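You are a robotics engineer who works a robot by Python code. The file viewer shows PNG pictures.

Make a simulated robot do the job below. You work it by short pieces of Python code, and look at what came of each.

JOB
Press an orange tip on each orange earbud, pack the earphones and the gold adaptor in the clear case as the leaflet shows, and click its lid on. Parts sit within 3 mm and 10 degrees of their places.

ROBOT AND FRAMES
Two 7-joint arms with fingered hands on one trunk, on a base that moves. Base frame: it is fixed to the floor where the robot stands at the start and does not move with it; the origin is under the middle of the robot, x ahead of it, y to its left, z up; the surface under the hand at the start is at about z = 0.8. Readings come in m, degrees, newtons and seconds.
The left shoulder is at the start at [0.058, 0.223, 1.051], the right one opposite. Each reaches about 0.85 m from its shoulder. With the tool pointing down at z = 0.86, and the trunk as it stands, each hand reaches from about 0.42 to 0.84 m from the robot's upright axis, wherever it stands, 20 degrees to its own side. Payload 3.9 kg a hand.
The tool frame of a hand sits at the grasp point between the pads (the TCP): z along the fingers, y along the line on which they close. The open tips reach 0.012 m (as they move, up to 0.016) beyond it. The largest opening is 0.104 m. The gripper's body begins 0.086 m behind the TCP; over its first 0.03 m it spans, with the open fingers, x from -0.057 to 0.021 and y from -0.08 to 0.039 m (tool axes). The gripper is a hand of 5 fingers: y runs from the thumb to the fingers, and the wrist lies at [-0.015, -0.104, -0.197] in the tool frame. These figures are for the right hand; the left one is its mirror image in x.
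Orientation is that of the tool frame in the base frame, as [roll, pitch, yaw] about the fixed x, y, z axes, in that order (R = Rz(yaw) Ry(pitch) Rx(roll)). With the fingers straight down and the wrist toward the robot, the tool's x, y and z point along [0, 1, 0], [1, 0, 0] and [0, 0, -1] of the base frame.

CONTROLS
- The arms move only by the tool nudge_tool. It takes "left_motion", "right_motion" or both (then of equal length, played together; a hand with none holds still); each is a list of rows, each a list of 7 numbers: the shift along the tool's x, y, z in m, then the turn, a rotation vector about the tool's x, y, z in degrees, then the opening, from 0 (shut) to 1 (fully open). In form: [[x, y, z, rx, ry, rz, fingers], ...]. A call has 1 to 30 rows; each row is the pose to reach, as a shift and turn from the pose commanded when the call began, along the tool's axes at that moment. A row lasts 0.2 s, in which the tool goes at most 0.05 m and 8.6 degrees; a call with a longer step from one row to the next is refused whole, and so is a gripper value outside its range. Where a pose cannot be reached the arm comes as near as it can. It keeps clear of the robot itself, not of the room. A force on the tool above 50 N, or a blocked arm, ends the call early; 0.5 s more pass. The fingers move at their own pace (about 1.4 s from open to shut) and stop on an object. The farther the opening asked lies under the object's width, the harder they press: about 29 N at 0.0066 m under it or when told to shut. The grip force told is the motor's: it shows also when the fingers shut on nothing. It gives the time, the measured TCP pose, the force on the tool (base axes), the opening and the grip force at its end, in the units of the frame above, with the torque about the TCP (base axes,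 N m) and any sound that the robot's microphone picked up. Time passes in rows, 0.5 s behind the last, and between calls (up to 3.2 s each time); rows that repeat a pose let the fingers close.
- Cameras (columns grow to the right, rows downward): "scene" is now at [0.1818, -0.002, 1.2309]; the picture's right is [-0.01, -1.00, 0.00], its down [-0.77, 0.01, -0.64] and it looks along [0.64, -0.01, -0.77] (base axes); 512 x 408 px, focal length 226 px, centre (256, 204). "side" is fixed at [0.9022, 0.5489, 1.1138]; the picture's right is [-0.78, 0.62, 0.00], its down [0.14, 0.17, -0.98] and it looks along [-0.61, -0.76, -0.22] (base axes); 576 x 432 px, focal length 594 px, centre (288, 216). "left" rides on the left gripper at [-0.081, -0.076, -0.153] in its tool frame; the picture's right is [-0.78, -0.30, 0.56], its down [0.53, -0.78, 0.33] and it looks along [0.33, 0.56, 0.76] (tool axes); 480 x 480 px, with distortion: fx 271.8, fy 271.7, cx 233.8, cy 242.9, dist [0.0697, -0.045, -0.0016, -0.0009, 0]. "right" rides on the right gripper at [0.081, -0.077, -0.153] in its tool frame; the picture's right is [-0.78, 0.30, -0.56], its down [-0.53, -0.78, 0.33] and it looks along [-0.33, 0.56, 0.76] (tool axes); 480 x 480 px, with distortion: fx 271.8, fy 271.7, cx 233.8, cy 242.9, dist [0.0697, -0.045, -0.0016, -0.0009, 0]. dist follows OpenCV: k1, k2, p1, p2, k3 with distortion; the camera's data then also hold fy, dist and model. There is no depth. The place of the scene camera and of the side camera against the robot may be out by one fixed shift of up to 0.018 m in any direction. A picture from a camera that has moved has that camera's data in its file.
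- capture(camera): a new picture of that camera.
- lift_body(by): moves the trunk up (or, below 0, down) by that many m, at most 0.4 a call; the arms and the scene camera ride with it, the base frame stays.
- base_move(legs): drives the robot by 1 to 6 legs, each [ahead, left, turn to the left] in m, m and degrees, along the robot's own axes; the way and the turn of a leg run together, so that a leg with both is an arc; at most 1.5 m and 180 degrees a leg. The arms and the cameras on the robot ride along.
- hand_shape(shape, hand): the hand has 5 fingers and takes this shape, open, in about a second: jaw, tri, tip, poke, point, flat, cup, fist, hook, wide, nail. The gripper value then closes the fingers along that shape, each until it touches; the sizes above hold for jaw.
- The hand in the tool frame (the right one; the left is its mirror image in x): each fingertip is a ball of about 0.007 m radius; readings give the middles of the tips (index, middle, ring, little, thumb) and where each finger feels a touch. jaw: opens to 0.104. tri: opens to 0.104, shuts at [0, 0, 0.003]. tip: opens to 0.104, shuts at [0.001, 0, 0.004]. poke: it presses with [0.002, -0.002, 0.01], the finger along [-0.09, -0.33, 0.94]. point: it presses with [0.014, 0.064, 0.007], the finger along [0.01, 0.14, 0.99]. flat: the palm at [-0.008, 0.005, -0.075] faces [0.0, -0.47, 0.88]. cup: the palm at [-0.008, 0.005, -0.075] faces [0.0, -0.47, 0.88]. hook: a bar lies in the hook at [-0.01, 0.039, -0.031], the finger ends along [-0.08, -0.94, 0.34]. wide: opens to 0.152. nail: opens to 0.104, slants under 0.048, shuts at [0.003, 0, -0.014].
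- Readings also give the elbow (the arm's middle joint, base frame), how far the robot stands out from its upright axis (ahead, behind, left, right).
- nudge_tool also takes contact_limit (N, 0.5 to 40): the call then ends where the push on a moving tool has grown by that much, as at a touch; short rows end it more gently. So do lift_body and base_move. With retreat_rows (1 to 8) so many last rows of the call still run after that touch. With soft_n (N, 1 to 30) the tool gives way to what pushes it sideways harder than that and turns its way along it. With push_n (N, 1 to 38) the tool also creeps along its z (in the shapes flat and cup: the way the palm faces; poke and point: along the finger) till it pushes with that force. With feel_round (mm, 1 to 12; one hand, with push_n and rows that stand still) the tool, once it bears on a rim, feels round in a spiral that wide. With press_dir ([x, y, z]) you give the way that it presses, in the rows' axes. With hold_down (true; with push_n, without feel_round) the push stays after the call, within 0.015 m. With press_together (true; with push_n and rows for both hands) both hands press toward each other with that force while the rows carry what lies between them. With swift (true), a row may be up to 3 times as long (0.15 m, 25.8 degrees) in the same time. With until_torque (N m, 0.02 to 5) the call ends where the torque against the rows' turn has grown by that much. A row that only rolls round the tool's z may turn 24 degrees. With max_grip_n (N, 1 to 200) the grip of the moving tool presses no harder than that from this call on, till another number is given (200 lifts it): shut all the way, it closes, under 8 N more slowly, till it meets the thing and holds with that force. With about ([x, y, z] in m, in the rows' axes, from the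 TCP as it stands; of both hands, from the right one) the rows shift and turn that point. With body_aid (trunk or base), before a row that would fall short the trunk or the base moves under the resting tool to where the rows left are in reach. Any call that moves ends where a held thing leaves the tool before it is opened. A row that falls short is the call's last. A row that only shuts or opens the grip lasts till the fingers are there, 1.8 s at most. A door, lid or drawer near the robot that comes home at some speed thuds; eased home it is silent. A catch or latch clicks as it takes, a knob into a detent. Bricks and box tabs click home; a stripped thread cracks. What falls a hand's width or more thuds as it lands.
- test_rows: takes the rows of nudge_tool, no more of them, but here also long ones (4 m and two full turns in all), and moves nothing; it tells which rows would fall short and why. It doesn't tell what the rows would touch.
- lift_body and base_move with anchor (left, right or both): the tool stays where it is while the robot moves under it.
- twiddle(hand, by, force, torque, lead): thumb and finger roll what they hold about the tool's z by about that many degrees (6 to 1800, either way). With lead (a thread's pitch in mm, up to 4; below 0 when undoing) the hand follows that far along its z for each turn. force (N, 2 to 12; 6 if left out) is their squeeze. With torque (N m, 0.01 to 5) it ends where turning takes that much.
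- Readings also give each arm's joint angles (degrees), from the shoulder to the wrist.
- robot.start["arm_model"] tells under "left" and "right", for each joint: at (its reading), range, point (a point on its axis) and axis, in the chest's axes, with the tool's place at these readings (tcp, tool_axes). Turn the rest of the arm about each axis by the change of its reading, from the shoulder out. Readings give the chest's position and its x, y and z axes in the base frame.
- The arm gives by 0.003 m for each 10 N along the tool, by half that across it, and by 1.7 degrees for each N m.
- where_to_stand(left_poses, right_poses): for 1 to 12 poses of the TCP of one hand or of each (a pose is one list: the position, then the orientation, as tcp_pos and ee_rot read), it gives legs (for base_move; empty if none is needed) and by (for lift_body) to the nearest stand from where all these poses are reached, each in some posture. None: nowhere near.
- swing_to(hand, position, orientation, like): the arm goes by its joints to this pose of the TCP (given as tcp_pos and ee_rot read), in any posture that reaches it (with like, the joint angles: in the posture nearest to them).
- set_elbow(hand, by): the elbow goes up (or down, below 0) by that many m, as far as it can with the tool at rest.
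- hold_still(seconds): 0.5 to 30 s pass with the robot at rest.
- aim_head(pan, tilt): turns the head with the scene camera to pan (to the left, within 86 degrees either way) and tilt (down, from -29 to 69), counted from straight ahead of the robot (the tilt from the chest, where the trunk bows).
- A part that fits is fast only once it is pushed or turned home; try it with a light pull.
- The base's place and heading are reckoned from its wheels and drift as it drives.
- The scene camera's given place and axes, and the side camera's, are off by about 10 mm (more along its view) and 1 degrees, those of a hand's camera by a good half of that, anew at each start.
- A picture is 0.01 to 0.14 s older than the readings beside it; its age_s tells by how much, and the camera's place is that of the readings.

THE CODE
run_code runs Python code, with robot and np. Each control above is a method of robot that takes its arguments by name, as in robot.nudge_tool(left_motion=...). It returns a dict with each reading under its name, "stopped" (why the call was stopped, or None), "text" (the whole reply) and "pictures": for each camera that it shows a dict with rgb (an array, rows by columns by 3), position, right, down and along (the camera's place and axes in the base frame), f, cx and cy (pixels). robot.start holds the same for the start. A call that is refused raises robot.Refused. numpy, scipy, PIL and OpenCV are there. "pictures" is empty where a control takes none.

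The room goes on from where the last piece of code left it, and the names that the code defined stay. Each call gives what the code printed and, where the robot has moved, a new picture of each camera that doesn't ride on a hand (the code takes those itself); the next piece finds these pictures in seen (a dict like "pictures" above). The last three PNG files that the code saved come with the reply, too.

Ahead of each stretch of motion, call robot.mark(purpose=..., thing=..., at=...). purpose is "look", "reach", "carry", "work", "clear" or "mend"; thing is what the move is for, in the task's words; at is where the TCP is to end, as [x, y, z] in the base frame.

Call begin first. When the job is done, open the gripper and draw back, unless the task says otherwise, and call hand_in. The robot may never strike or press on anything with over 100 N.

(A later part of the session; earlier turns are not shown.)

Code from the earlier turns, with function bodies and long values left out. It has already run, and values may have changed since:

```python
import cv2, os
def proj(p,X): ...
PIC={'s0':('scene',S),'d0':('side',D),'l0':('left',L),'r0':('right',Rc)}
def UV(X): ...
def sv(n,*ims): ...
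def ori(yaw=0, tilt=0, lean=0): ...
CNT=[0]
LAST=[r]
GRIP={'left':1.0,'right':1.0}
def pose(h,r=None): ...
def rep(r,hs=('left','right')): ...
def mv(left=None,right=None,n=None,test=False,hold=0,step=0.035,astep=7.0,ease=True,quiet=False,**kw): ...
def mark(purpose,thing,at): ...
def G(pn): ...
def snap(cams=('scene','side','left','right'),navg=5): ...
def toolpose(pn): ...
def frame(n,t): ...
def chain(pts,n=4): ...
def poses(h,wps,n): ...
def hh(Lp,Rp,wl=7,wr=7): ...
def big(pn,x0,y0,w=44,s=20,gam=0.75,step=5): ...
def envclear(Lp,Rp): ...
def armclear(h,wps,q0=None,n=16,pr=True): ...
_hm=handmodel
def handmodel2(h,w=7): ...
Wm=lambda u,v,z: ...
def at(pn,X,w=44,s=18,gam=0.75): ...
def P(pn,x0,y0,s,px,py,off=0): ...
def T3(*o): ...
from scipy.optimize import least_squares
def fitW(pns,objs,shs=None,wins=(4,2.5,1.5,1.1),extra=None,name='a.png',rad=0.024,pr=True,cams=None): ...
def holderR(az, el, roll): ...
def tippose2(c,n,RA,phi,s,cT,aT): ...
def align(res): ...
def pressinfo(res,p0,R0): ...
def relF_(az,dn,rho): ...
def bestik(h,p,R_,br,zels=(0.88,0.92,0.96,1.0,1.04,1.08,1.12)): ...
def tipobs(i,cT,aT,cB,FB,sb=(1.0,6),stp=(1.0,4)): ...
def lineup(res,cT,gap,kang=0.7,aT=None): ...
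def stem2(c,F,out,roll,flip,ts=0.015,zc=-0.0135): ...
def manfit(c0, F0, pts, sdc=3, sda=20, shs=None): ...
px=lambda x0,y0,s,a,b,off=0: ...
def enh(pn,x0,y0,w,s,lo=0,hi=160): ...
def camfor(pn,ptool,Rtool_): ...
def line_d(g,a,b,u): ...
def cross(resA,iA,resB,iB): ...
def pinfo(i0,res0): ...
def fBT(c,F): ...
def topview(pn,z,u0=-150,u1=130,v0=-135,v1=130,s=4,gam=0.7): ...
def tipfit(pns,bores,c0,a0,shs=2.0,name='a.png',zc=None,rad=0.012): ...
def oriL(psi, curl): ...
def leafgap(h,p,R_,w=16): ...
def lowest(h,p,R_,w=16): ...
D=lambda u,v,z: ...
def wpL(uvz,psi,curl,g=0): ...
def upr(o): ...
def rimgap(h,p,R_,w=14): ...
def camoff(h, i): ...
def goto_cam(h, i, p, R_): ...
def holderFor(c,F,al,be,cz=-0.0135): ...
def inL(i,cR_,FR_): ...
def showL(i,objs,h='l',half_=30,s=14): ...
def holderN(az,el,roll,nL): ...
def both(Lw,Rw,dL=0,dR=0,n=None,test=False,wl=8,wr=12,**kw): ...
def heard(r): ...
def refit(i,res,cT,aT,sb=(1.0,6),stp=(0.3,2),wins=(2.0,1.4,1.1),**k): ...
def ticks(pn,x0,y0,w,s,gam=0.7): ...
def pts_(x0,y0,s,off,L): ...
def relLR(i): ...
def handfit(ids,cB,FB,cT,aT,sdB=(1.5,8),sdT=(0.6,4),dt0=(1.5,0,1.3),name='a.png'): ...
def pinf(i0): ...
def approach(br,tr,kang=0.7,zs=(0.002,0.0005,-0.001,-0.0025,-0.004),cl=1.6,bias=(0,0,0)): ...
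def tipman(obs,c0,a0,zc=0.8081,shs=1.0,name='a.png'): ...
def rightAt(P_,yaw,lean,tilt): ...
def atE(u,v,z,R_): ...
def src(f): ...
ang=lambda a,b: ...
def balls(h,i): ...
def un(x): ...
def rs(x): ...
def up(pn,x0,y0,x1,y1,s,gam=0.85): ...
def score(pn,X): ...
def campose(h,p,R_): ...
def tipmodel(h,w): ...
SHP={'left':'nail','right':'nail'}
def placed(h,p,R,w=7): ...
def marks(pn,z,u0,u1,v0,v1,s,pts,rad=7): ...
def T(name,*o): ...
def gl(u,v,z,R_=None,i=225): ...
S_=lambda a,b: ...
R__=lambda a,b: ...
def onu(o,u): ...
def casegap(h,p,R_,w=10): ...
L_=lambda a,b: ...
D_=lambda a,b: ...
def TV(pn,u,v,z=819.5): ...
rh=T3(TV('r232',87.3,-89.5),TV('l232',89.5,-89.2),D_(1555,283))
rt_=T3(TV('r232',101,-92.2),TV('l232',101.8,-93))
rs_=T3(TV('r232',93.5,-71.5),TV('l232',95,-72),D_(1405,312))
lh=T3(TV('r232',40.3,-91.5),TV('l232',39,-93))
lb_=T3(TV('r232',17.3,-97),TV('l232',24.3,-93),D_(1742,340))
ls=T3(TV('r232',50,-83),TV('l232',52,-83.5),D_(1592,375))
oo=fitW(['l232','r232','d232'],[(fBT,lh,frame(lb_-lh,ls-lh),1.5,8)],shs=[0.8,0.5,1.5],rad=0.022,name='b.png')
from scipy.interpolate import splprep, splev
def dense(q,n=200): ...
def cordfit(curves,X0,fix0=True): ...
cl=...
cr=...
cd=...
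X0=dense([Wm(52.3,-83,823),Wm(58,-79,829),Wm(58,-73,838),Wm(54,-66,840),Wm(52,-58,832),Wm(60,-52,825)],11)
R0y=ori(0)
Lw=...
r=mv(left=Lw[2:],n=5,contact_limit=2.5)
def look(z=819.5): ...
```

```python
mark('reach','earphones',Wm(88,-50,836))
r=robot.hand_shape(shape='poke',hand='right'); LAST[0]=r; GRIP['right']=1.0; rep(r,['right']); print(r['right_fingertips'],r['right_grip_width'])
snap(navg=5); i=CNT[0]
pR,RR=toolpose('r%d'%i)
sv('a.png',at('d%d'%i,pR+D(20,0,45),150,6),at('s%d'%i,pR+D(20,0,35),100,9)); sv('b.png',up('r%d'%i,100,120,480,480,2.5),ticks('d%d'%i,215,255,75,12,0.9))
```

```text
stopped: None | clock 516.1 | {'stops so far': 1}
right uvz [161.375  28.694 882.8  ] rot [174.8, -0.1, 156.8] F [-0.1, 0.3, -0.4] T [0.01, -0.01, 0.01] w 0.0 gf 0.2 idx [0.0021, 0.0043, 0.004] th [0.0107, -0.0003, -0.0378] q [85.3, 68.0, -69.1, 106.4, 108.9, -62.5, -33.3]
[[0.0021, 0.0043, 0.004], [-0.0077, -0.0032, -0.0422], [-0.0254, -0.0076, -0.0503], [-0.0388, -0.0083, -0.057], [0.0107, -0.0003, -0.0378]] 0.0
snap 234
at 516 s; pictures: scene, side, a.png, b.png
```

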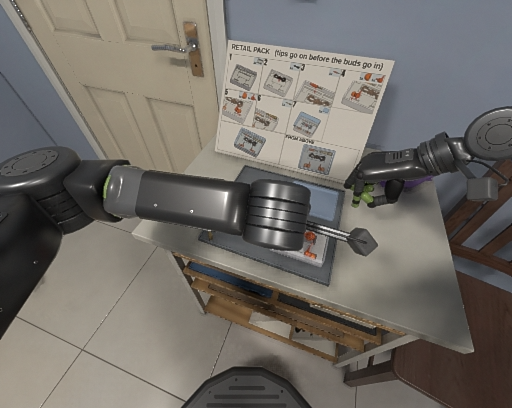

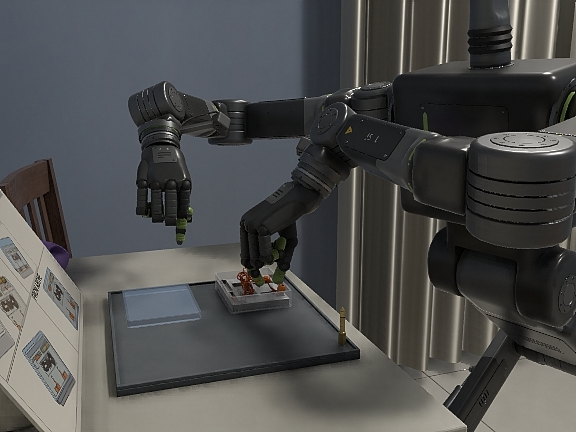

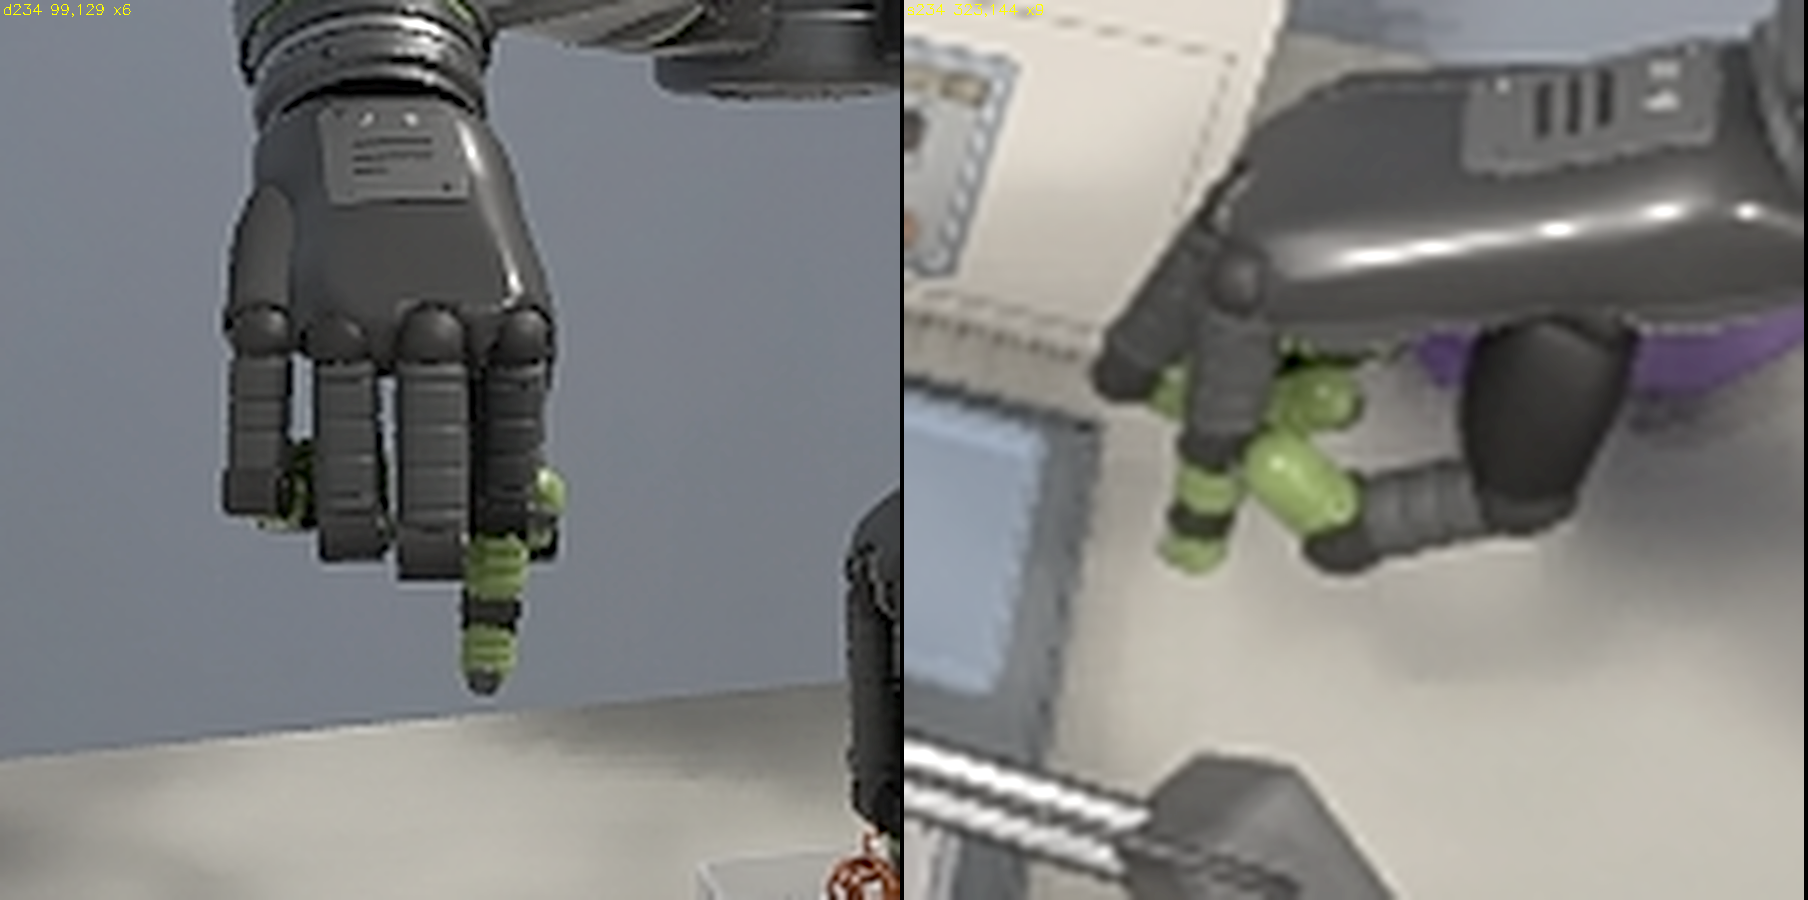

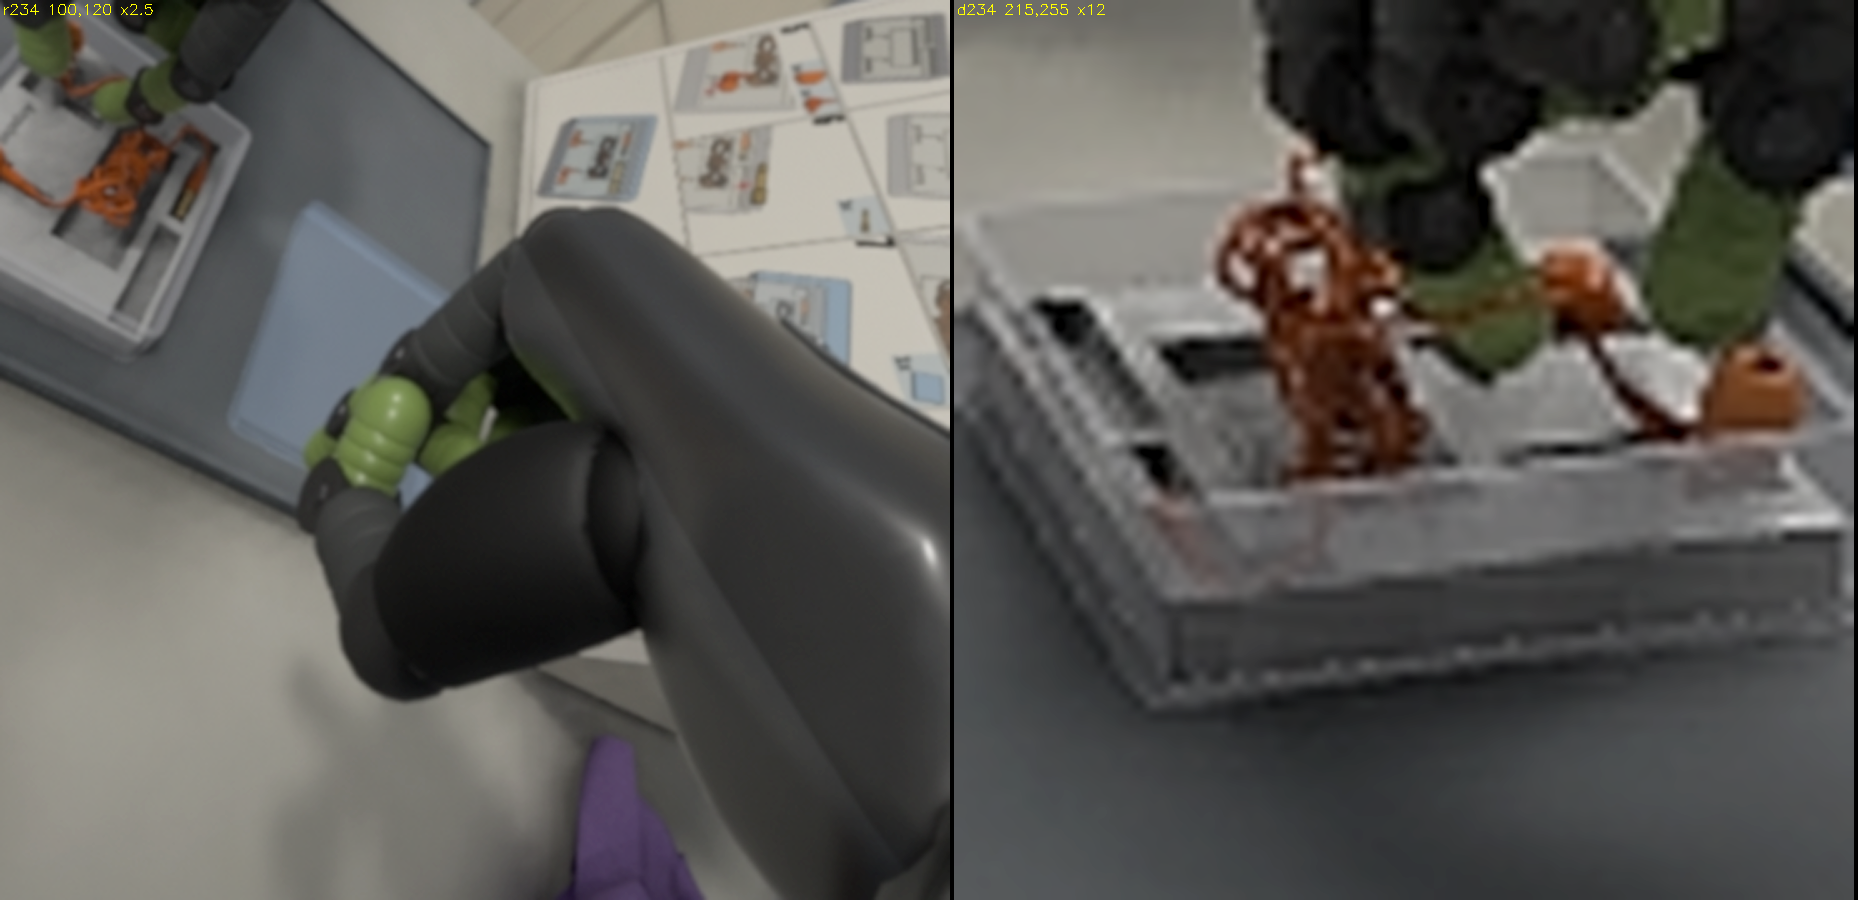

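```python
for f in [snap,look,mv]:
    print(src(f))
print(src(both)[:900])
look(825)
rep(LAST[0])
```

```text
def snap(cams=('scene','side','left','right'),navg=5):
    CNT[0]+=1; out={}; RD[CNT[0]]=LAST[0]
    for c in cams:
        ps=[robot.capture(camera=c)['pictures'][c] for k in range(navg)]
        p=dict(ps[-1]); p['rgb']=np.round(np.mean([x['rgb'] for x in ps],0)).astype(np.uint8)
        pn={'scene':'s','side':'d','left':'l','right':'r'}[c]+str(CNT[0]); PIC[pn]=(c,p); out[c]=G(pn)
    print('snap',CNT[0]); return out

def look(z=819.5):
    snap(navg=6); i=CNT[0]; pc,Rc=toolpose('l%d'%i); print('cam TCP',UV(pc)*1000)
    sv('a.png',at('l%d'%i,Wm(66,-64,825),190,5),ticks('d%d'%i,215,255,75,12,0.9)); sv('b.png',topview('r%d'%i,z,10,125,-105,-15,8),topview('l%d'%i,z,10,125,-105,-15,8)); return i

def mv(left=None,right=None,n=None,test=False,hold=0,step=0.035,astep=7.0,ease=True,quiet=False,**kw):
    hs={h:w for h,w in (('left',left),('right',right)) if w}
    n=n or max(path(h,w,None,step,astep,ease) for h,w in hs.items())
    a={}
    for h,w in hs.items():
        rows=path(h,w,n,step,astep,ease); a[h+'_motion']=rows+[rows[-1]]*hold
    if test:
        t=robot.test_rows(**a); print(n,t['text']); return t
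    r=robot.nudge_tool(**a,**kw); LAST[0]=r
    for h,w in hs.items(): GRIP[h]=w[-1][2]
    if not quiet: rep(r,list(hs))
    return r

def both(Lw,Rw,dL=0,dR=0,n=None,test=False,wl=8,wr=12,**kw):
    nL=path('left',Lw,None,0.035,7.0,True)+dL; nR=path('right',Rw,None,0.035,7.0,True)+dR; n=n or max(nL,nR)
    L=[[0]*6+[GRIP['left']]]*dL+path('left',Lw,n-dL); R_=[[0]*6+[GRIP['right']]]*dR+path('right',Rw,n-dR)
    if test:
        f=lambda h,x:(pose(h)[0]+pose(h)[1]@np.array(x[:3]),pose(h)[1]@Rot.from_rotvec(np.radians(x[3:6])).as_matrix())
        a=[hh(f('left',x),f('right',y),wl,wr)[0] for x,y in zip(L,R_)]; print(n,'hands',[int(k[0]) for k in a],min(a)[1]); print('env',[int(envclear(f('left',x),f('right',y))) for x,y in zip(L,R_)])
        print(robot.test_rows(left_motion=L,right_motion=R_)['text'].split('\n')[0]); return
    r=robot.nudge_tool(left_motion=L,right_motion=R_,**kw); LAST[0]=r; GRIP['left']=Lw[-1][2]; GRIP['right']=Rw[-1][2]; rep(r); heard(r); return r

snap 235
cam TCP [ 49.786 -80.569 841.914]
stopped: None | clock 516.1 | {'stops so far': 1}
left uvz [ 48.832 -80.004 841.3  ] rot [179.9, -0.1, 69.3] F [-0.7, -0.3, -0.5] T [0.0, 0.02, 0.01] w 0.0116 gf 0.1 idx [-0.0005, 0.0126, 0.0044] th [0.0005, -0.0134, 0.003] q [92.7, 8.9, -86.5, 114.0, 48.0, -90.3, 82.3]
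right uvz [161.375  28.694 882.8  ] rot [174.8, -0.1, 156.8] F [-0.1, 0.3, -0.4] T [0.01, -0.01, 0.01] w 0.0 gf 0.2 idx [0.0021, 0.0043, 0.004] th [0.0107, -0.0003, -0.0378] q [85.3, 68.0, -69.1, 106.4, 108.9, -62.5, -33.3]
at 516 s; pictures: a.png, b.png
```

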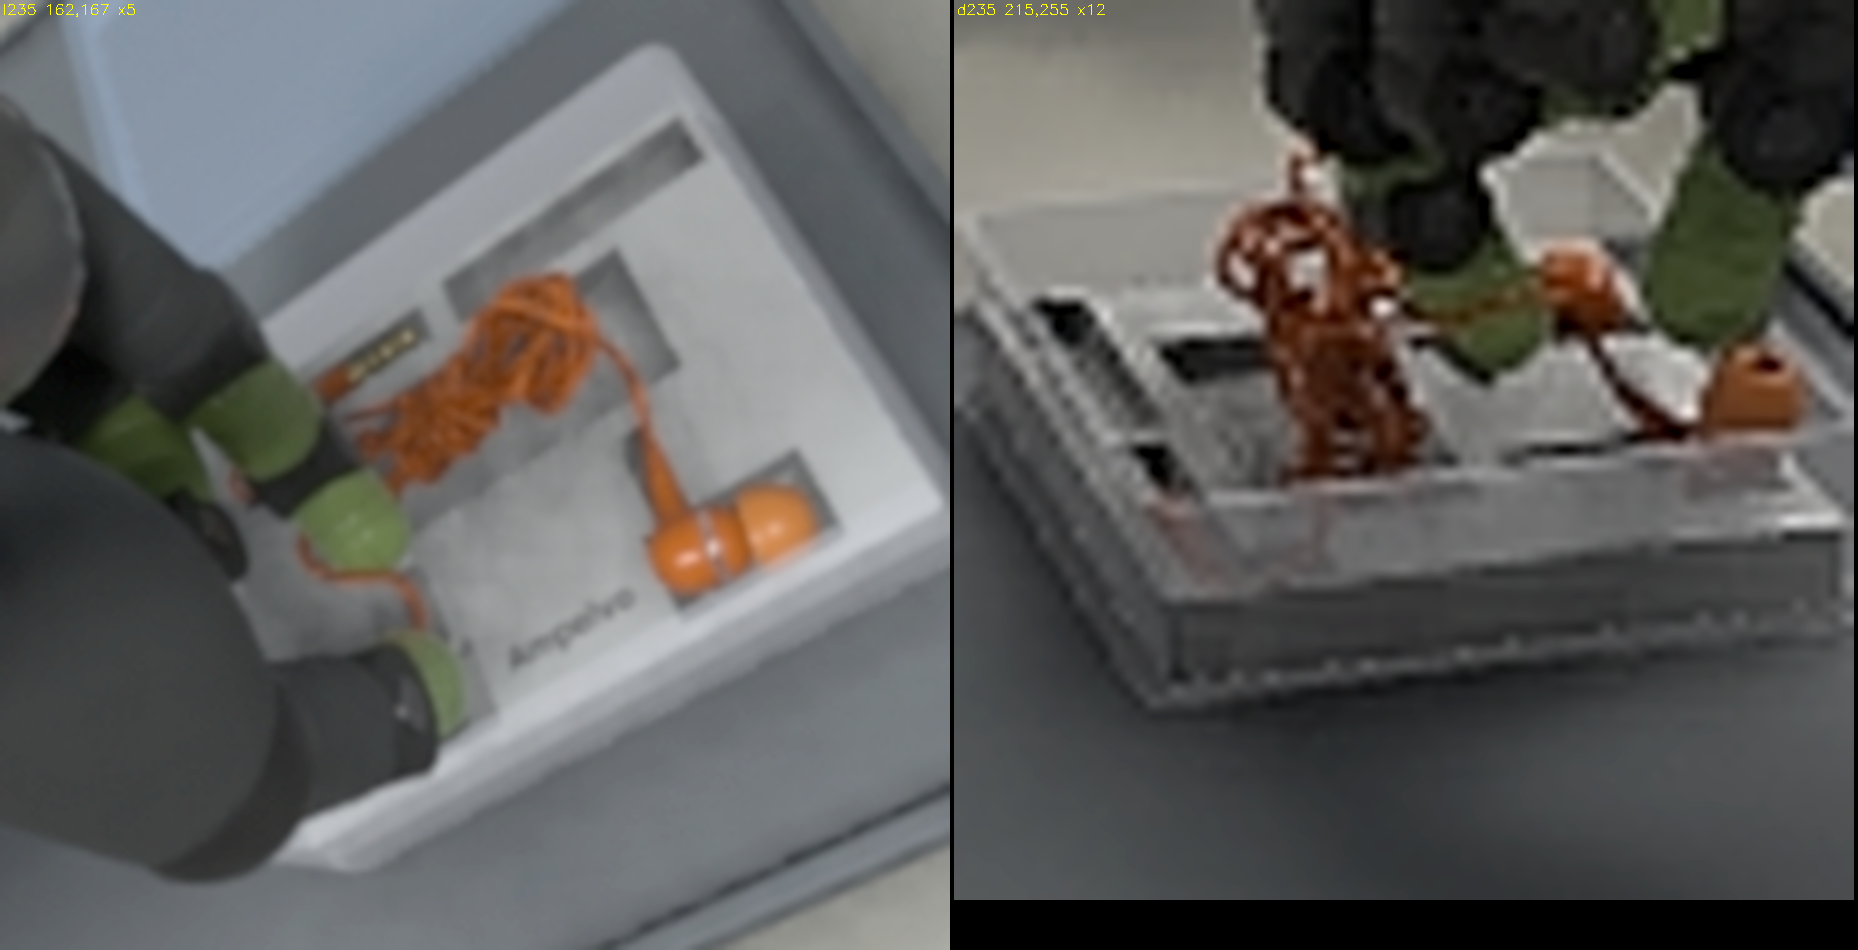

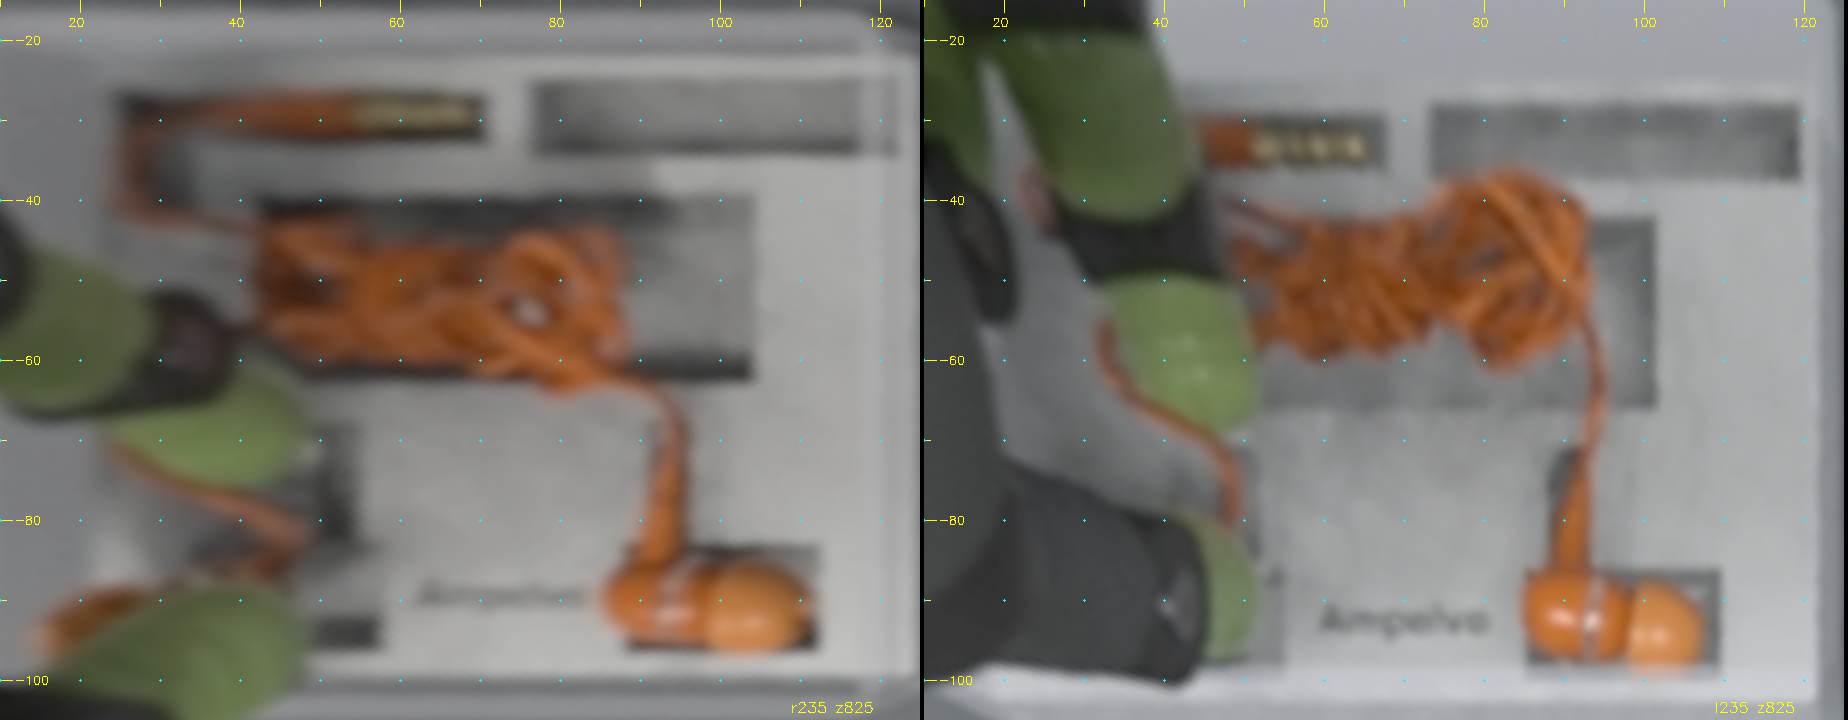

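```python
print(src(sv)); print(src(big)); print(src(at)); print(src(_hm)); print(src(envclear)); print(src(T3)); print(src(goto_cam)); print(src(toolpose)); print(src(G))
sv('a.png',cv2.resize(PIC['s235'][1]['rgb'],None,fx=1.8,fy=1.8,interpolation=cv2.INTER_CUBIC),cv2.resize(PIC['d235'][1]['rgb'],None,fx=1.7,fy=1.7,interpolation=cv2.INTER_CUBIC))
sv('b.png',cv2.resize(PIC['l235'][1]['rgb'],None,fx=2,fy=2,interpolation=cv2.INTER_CUBIC),cv2.resize(PIC['r235'][1]['rgb'],None,fx=2,fy=2,interpolation=cv2.INTER_CUBIC))
import os; print(os.getcwd(), sorted(os.listdir('.'))[:50])
```

```text
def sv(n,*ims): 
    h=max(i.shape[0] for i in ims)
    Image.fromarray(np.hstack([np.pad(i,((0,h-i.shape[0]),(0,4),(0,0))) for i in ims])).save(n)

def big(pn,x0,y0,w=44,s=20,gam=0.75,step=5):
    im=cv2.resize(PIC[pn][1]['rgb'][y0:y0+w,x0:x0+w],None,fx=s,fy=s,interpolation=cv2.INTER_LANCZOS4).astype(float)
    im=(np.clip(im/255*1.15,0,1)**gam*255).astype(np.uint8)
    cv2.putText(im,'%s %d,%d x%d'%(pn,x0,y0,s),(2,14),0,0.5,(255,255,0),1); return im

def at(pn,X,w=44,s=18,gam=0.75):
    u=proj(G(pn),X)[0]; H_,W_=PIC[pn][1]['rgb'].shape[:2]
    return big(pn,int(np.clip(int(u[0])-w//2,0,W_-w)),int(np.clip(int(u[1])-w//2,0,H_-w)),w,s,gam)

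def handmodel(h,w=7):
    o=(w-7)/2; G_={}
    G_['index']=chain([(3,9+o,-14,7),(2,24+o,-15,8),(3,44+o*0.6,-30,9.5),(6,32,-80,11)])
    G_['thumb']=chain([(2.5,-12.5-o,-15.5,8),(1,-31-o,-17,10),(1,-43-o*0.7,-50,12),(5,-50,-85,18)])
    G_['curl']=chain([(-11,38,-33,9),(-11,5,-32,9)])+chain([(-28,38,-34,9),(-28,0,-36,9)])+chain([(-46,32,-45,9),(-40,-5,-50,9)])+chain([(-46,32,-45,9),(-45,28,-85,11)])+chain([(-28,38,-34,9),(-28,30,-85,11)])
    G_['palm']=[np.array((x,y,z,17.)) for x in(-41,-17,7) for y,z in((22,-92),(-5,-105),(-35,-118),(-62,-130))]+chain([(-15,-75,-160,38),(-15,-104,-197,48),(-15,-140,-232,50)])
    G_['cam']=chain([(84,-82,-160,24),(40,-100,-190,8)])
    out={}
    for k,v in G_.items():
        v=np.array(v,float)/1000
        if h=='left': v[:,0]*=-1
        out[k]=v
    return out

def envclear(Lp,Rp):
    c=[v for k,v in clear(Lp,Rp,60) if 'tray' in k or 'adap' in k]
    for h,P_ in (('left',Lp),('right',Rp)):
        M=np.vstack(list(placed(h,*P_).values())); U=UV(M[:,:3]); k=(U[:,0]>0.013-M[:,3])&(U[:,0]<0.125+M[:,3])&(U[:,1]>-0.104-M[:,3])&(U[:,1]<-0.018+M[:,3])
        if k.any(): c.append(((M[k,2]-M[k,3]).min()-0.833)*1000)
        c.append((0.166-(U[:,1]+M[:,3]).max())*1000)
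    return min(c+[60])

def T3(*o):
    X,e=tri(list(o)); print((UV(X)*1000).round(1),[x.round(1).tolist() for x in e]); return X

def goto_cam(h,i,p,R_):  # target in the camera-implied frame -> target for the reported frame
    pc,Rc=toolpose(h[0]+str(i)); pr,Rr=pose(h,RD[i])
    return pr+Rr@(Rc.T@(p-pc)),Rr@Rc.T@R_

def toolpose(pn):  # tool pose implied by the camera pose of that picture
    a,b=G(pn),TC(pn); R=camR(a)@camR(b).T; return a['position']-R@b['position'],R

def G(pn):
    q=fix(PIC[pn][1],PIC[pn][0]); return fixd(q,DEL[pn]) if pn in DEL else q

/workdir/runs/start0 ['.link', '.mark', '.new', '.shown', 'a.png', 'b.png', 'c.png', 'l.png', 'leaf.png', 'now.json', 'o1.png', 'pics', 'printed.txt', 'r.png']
at 516 s; pictures: a.png, b.png
```

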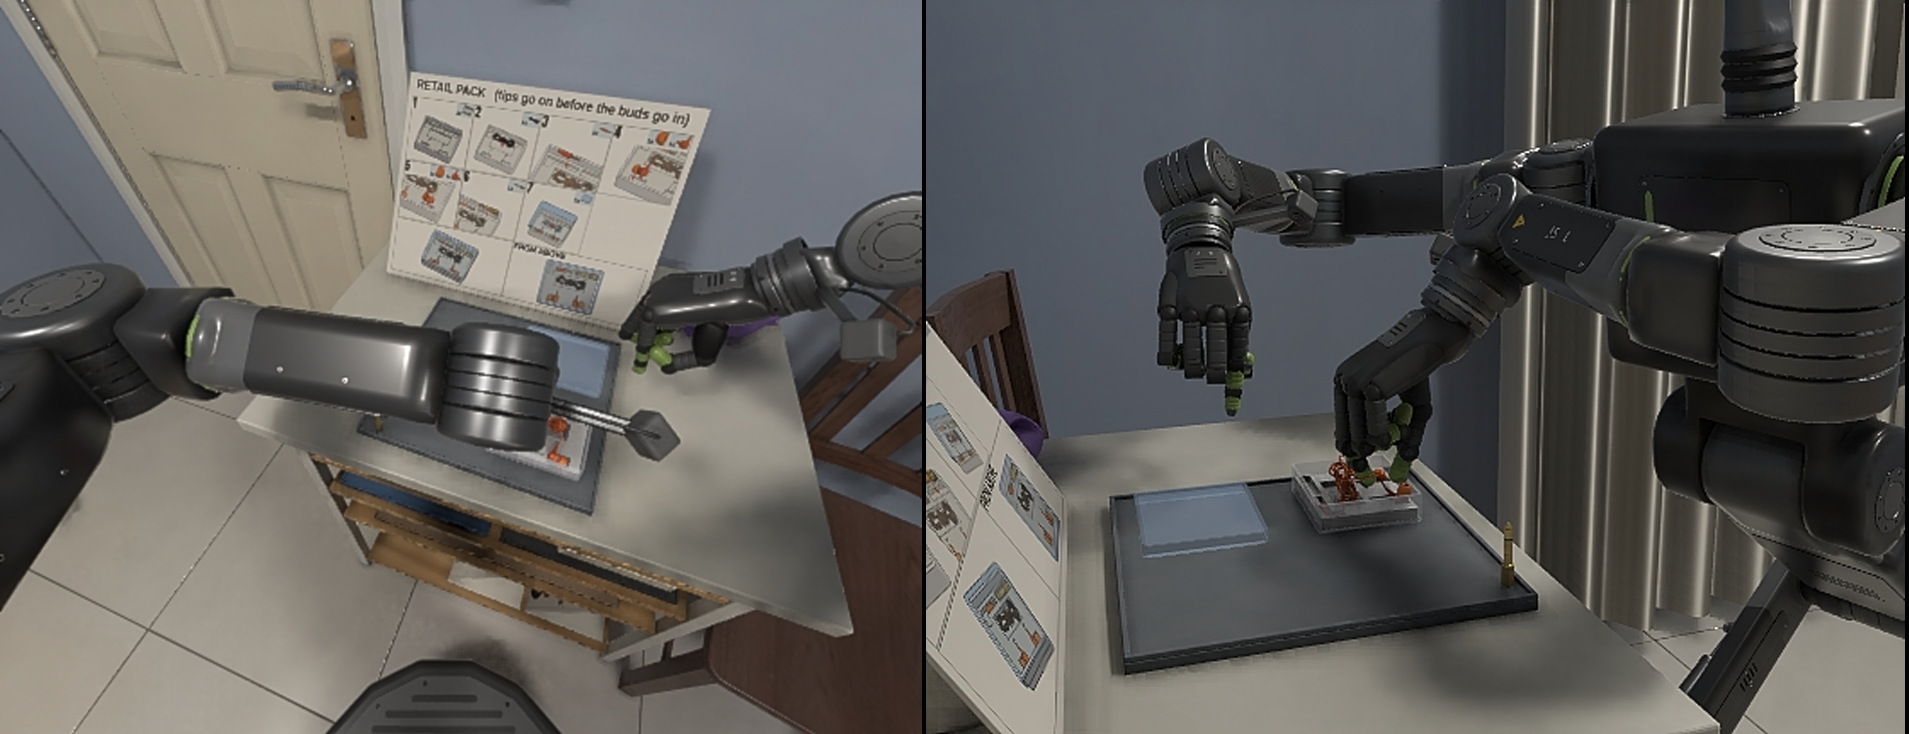

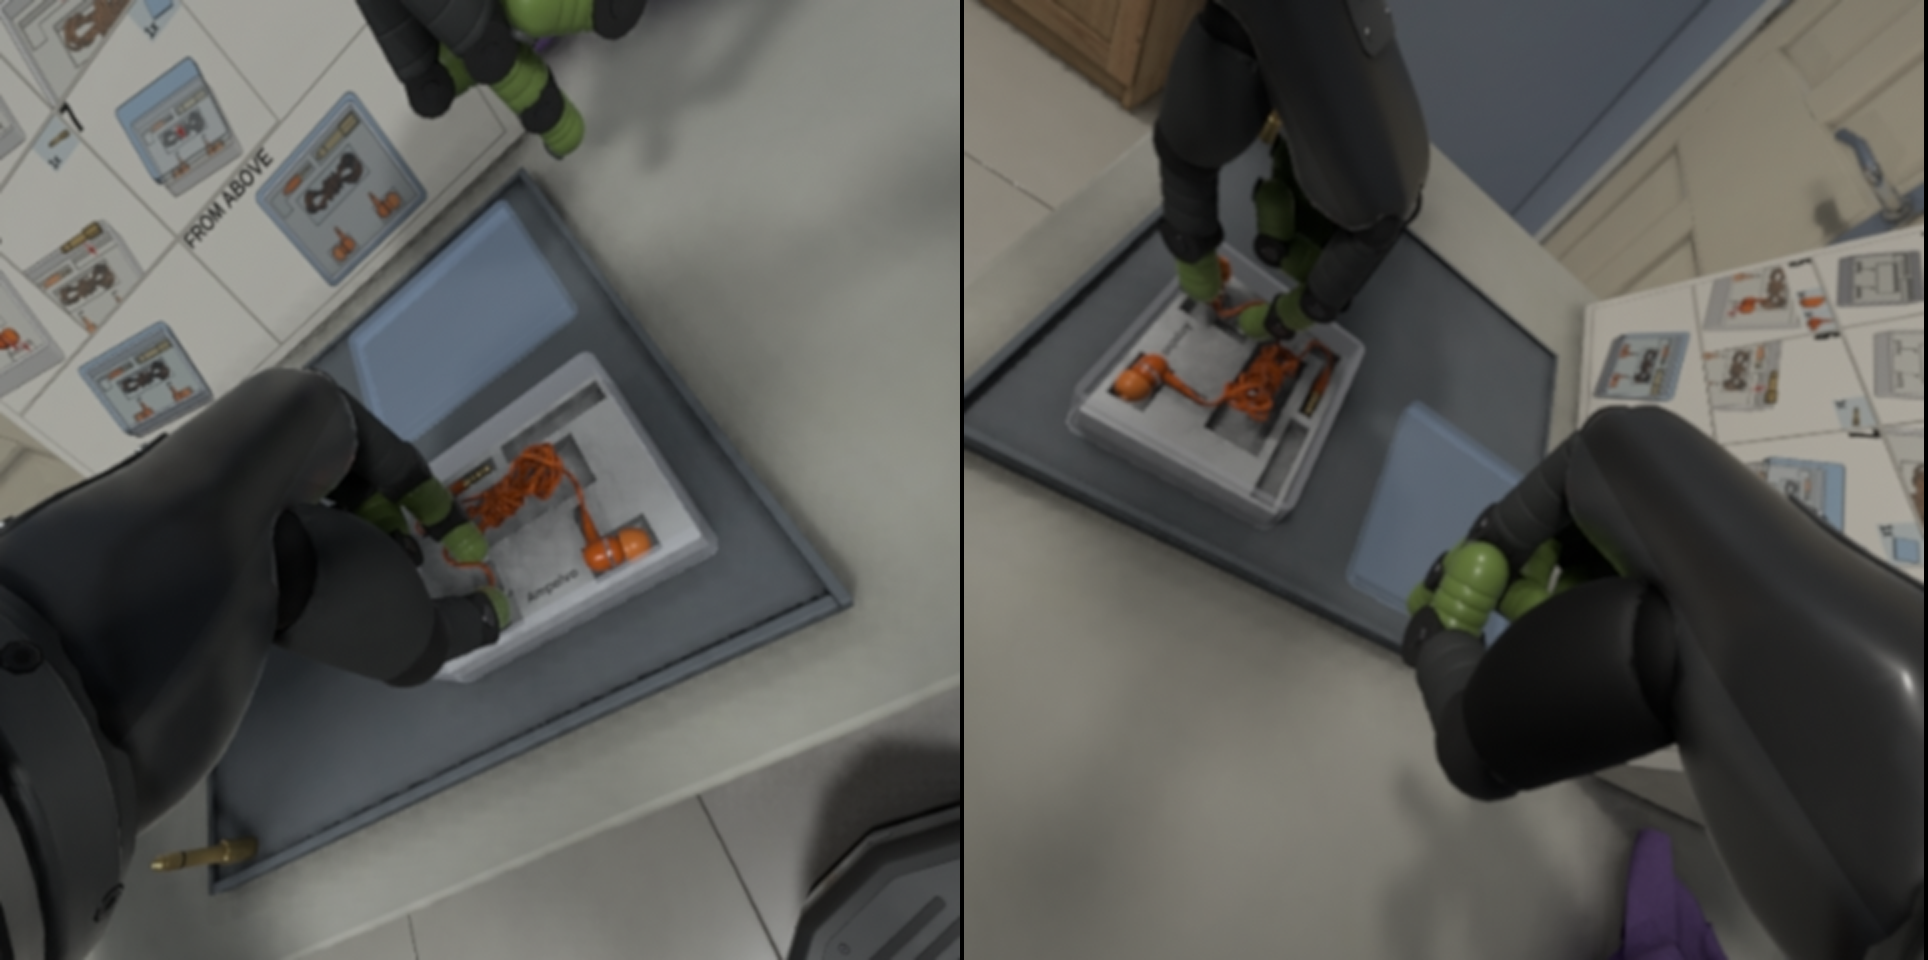

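```python
def pokemodel(h):
    G_=_hm(h,7); sg=-1 if h=='left' else 1
    f=lambda v:np.array(v,float)/1000*[sg,1,1,1]
    G_['index']=f(chain([(2,4,4,7),(3,10,-12,8),(4,18,-35,9),(6,29,-80,11)]))
    G_['thumb']=f(chain([(11,0,-38,8),(9,-18,-27,10),(6,-44,-42,12),(5,-45,-85,18)]))
    return G_
def placed(h,p,R,w=7):
    M={'nail':lambda:handmodel2(h,w),'poke':lambda:pokemodel(h)}.get(SHP[h],lambda:tipmodel(h,w))()
    return {k:np.c_[p+v[:,:3]@R.T,v[:,3]] for k,v in M.items()}
SHP['right']='poke'
BALL=np.array([2.1,4.3,4.0])/1000
def rb(u,v,z,R_): return (Wm(u,v,z)-R_@BALL,R_,1.0)
print(GRIP,SHP)
for yaw in (80,90,100,110,120):
  for tilt in (10,20,25):
    R_=ori(yaw,tilt); w=rb(88,-52,836,R_)
    g=armclear('right',[rb(92,-50,866,R_),w],pr=False)
    print(yaw,tilt,hh(pose('left'),w[:2],12,7)[:2],casegap('right',w[0],R_),int(g[0]),int(g[1]))
```

```text
{'left': 0.1, 'right': 1.0} {'left': 'tip', 'right': 'poke'}
80 10 [(np.float64(-3.0), 'Lpalm-Rpalm'), (np.float64(-2.9), 'Lpalm-Rindex')] (20.5, 9.4, 'thumb') 154 19
80 20 [(np.float64(9.7), 'Lindex-Rcurl'), (np.float64(11.1), 'Lpalm-Rindex')] (14.8, 9.4, 'thumb') 137 18
80 25 [(np.float64(12.5), 'Lindex-Rcurl'), (np.float64(18.6), 'Lpalm-Rindex')] (11.9, 9.4, 'thumb') 121 18
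90 10 [(np.float64(-3.4), 'Lpalm-Rindex'), (np.float64(-2.7), 'Lpalm-Rpalm')] (19.9, 9.4, 'thumb') 152 23
90 20 [(np.float64(3.8), 'Lindex-Rcurl'), (np.float64(10.9), 'Lpalm-Rindex')] (14.1, 9.4, 'thumb') 137 22
90 25 [(np.float64(7.1), 'Lindex-Rcurl'), (np.float64(18.4), 'Lpalm-Rindex')] (11.2, 9.4, 'thumb') 122 22
100 10 [(np.float64(-6.1), 'Lindex-Rcurl'), (np.float64(-2.4), 'Lpalm-Rindex')] (19.6, 9.5, 'thumb') 149 27
100 20 [(np.float64(-1.0), 'Lindex-Rcurl'), (np.float64(11.9), 'Lpalm-Rindex')] (13.8, 9.4, 'thumb') 135 26
100 25 [(np.float64(2.8), 'Lindex-Rcurl'), (np.float64(17.2), 'Lcurl-Rcurl')] (10.8, 9.4, 'thumb') 124 27
110 10 [(np.float64(-9.7), 'Lindex-Rcurl'), (np.float64(-2.4), 'Lpalm-Rpalm')] (19.5, 9.5, 'thumb') 145 31
110 20 [(np.float64(-3.6), 'Lindex-Rcurl'), (np.float64(9.3), 'Lcurl-Rcurl')] (13.7, 9.4, 'thumb') 133 30
110 25 [(np.float64(0.6), 'Lindex-Rcurl'), (np.float64(14.1), 'Lcurl-Rcurl')] (10.7, 9.4, 'thumb') 124 30
120 10 [(np.float64(-8.6), 'Lindex-Rcurl'), (np.float64(-6.1), 'Lpalm-Rpalm')] (19.7, 9.5, 'thumb') 140 35
120 20 [(np.float64(-5.3), 'Lindex-Rcurl'), (np.float64(3.3), 'Lpalm-Rcurl')] (13.9, 9.4, 'thumb') 130 34
120 25 [(np.float64(-2.8), 'Lindex-Rcurl'), (np.float64(8.7), 'Lpalm-Rcurl')] (11.0, 9.4, 'thumb') 123 34
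at 516 s; pictures: none, as the robot has not moved
```

```python
RP=ori(72,26)
w1=rb(115,-35,872,RP); w2=rb(89,-52,858,RP)
for w in (w1,w2,rb(89,-52,834,RP)): print(hh(pose('left'),w[:2],12,7),casegap('right',w[0],RP))
armclear('right',[w1,w2,rb(89,-52,834,RP)])
ps=poses('right',[w1,w2],10); print([hh(pose('left'),p,12,7)[0][0] for p in ps]); print([int(envclear(pose('left'),p)) for p in ps])
mv(right=[w1,w2],test=True)
```

```text
[(np.float64(43.8), 'Lindex-Rcurl'), (np.float64(43.8), 'Lpalm-Rcurl'), (np.float64(45.3), 'Lpalm-Rindex')] (31.9, 45.4, 'index')
[(np.float64(15.1), 'Lindex-Rcurl'), (np.float64(18.3), 'Lpalm-Rindex'), (np.float64(21.6), 'Lindex-Rindex')] (32.8, 31.4, 'index')
[(np.float64(18.8), 'Lindex-Rcurl'), (np.float64(22.4), 'Lpalm-Rindex'), (np.float64(24.5), 'Lindex-Rindex')] (10.1, 7.4, 'thumb')
right forearm-table min 117 (row 15) end 117 | margin min 15 end 16 | elbow z end 1.009 [ 71.  75. -76. 127.  89. -22.  -6.]
[np.float64(88.5), np.float64(83.0), np.float64(76.4), np.float64(69.3), np.float64(61.9), np.float64(54.6), np.float64(47.3), np.float64(37.2), np.float64(25.2), np.float64(15.1)]
[-2, -2, -2, -2, -2, -2, -2, -2, -2, -2]
7 every row is in reach
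right fingertips at the last pose, as now bent (base frame): [[0.431, -0.142, 0.857], [0.428, -0.172, 0.894], [0.438, -0.188, 0.898], [0.446, -0.199, 0.902], [0.415, -0.157, 0.895]]
at 516 s; pictures: scene, side
```

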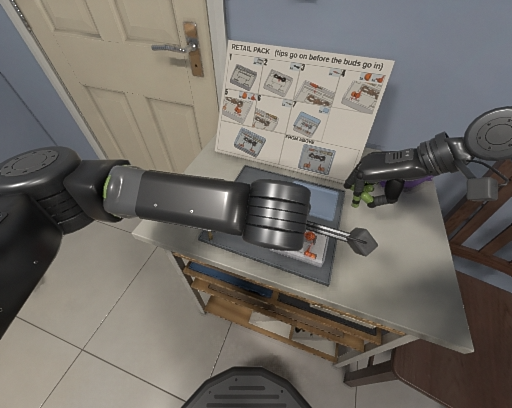

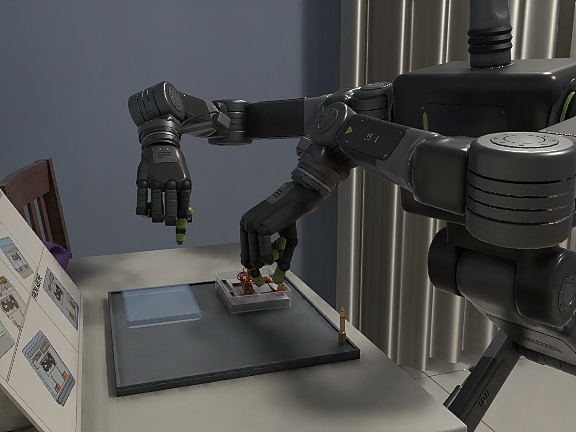

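```python
mark('reach','earphones',w2[0])
r=mv(right=[w1,w2]); heard(r)
look(835)
```

```text
stopped: None | clock 518.0 | {"right joints allow a turn about the tool's z of": [0.0, 0.0], 'stops so far': 1}
right uvz [ 93.119 -51.51  858.4  ] rot [155.0, -7.9, 142.9] F [-0.4, -0.3, -0.3] T [-0.01, 0.0, -0.02] w 0.0 gf 0.1 idx [0.0025, 0.0003, 0.0032] th [0.0054, -0.0029, -0.0411] q [72.2, 75.5, -73.0, 128.9, 88.0, -24.9, -1.4]
snap 236
cam TCP [ 49.514 -80.523 841.788]
at 518 s; pictures: scene, side, a.png, b.png
```

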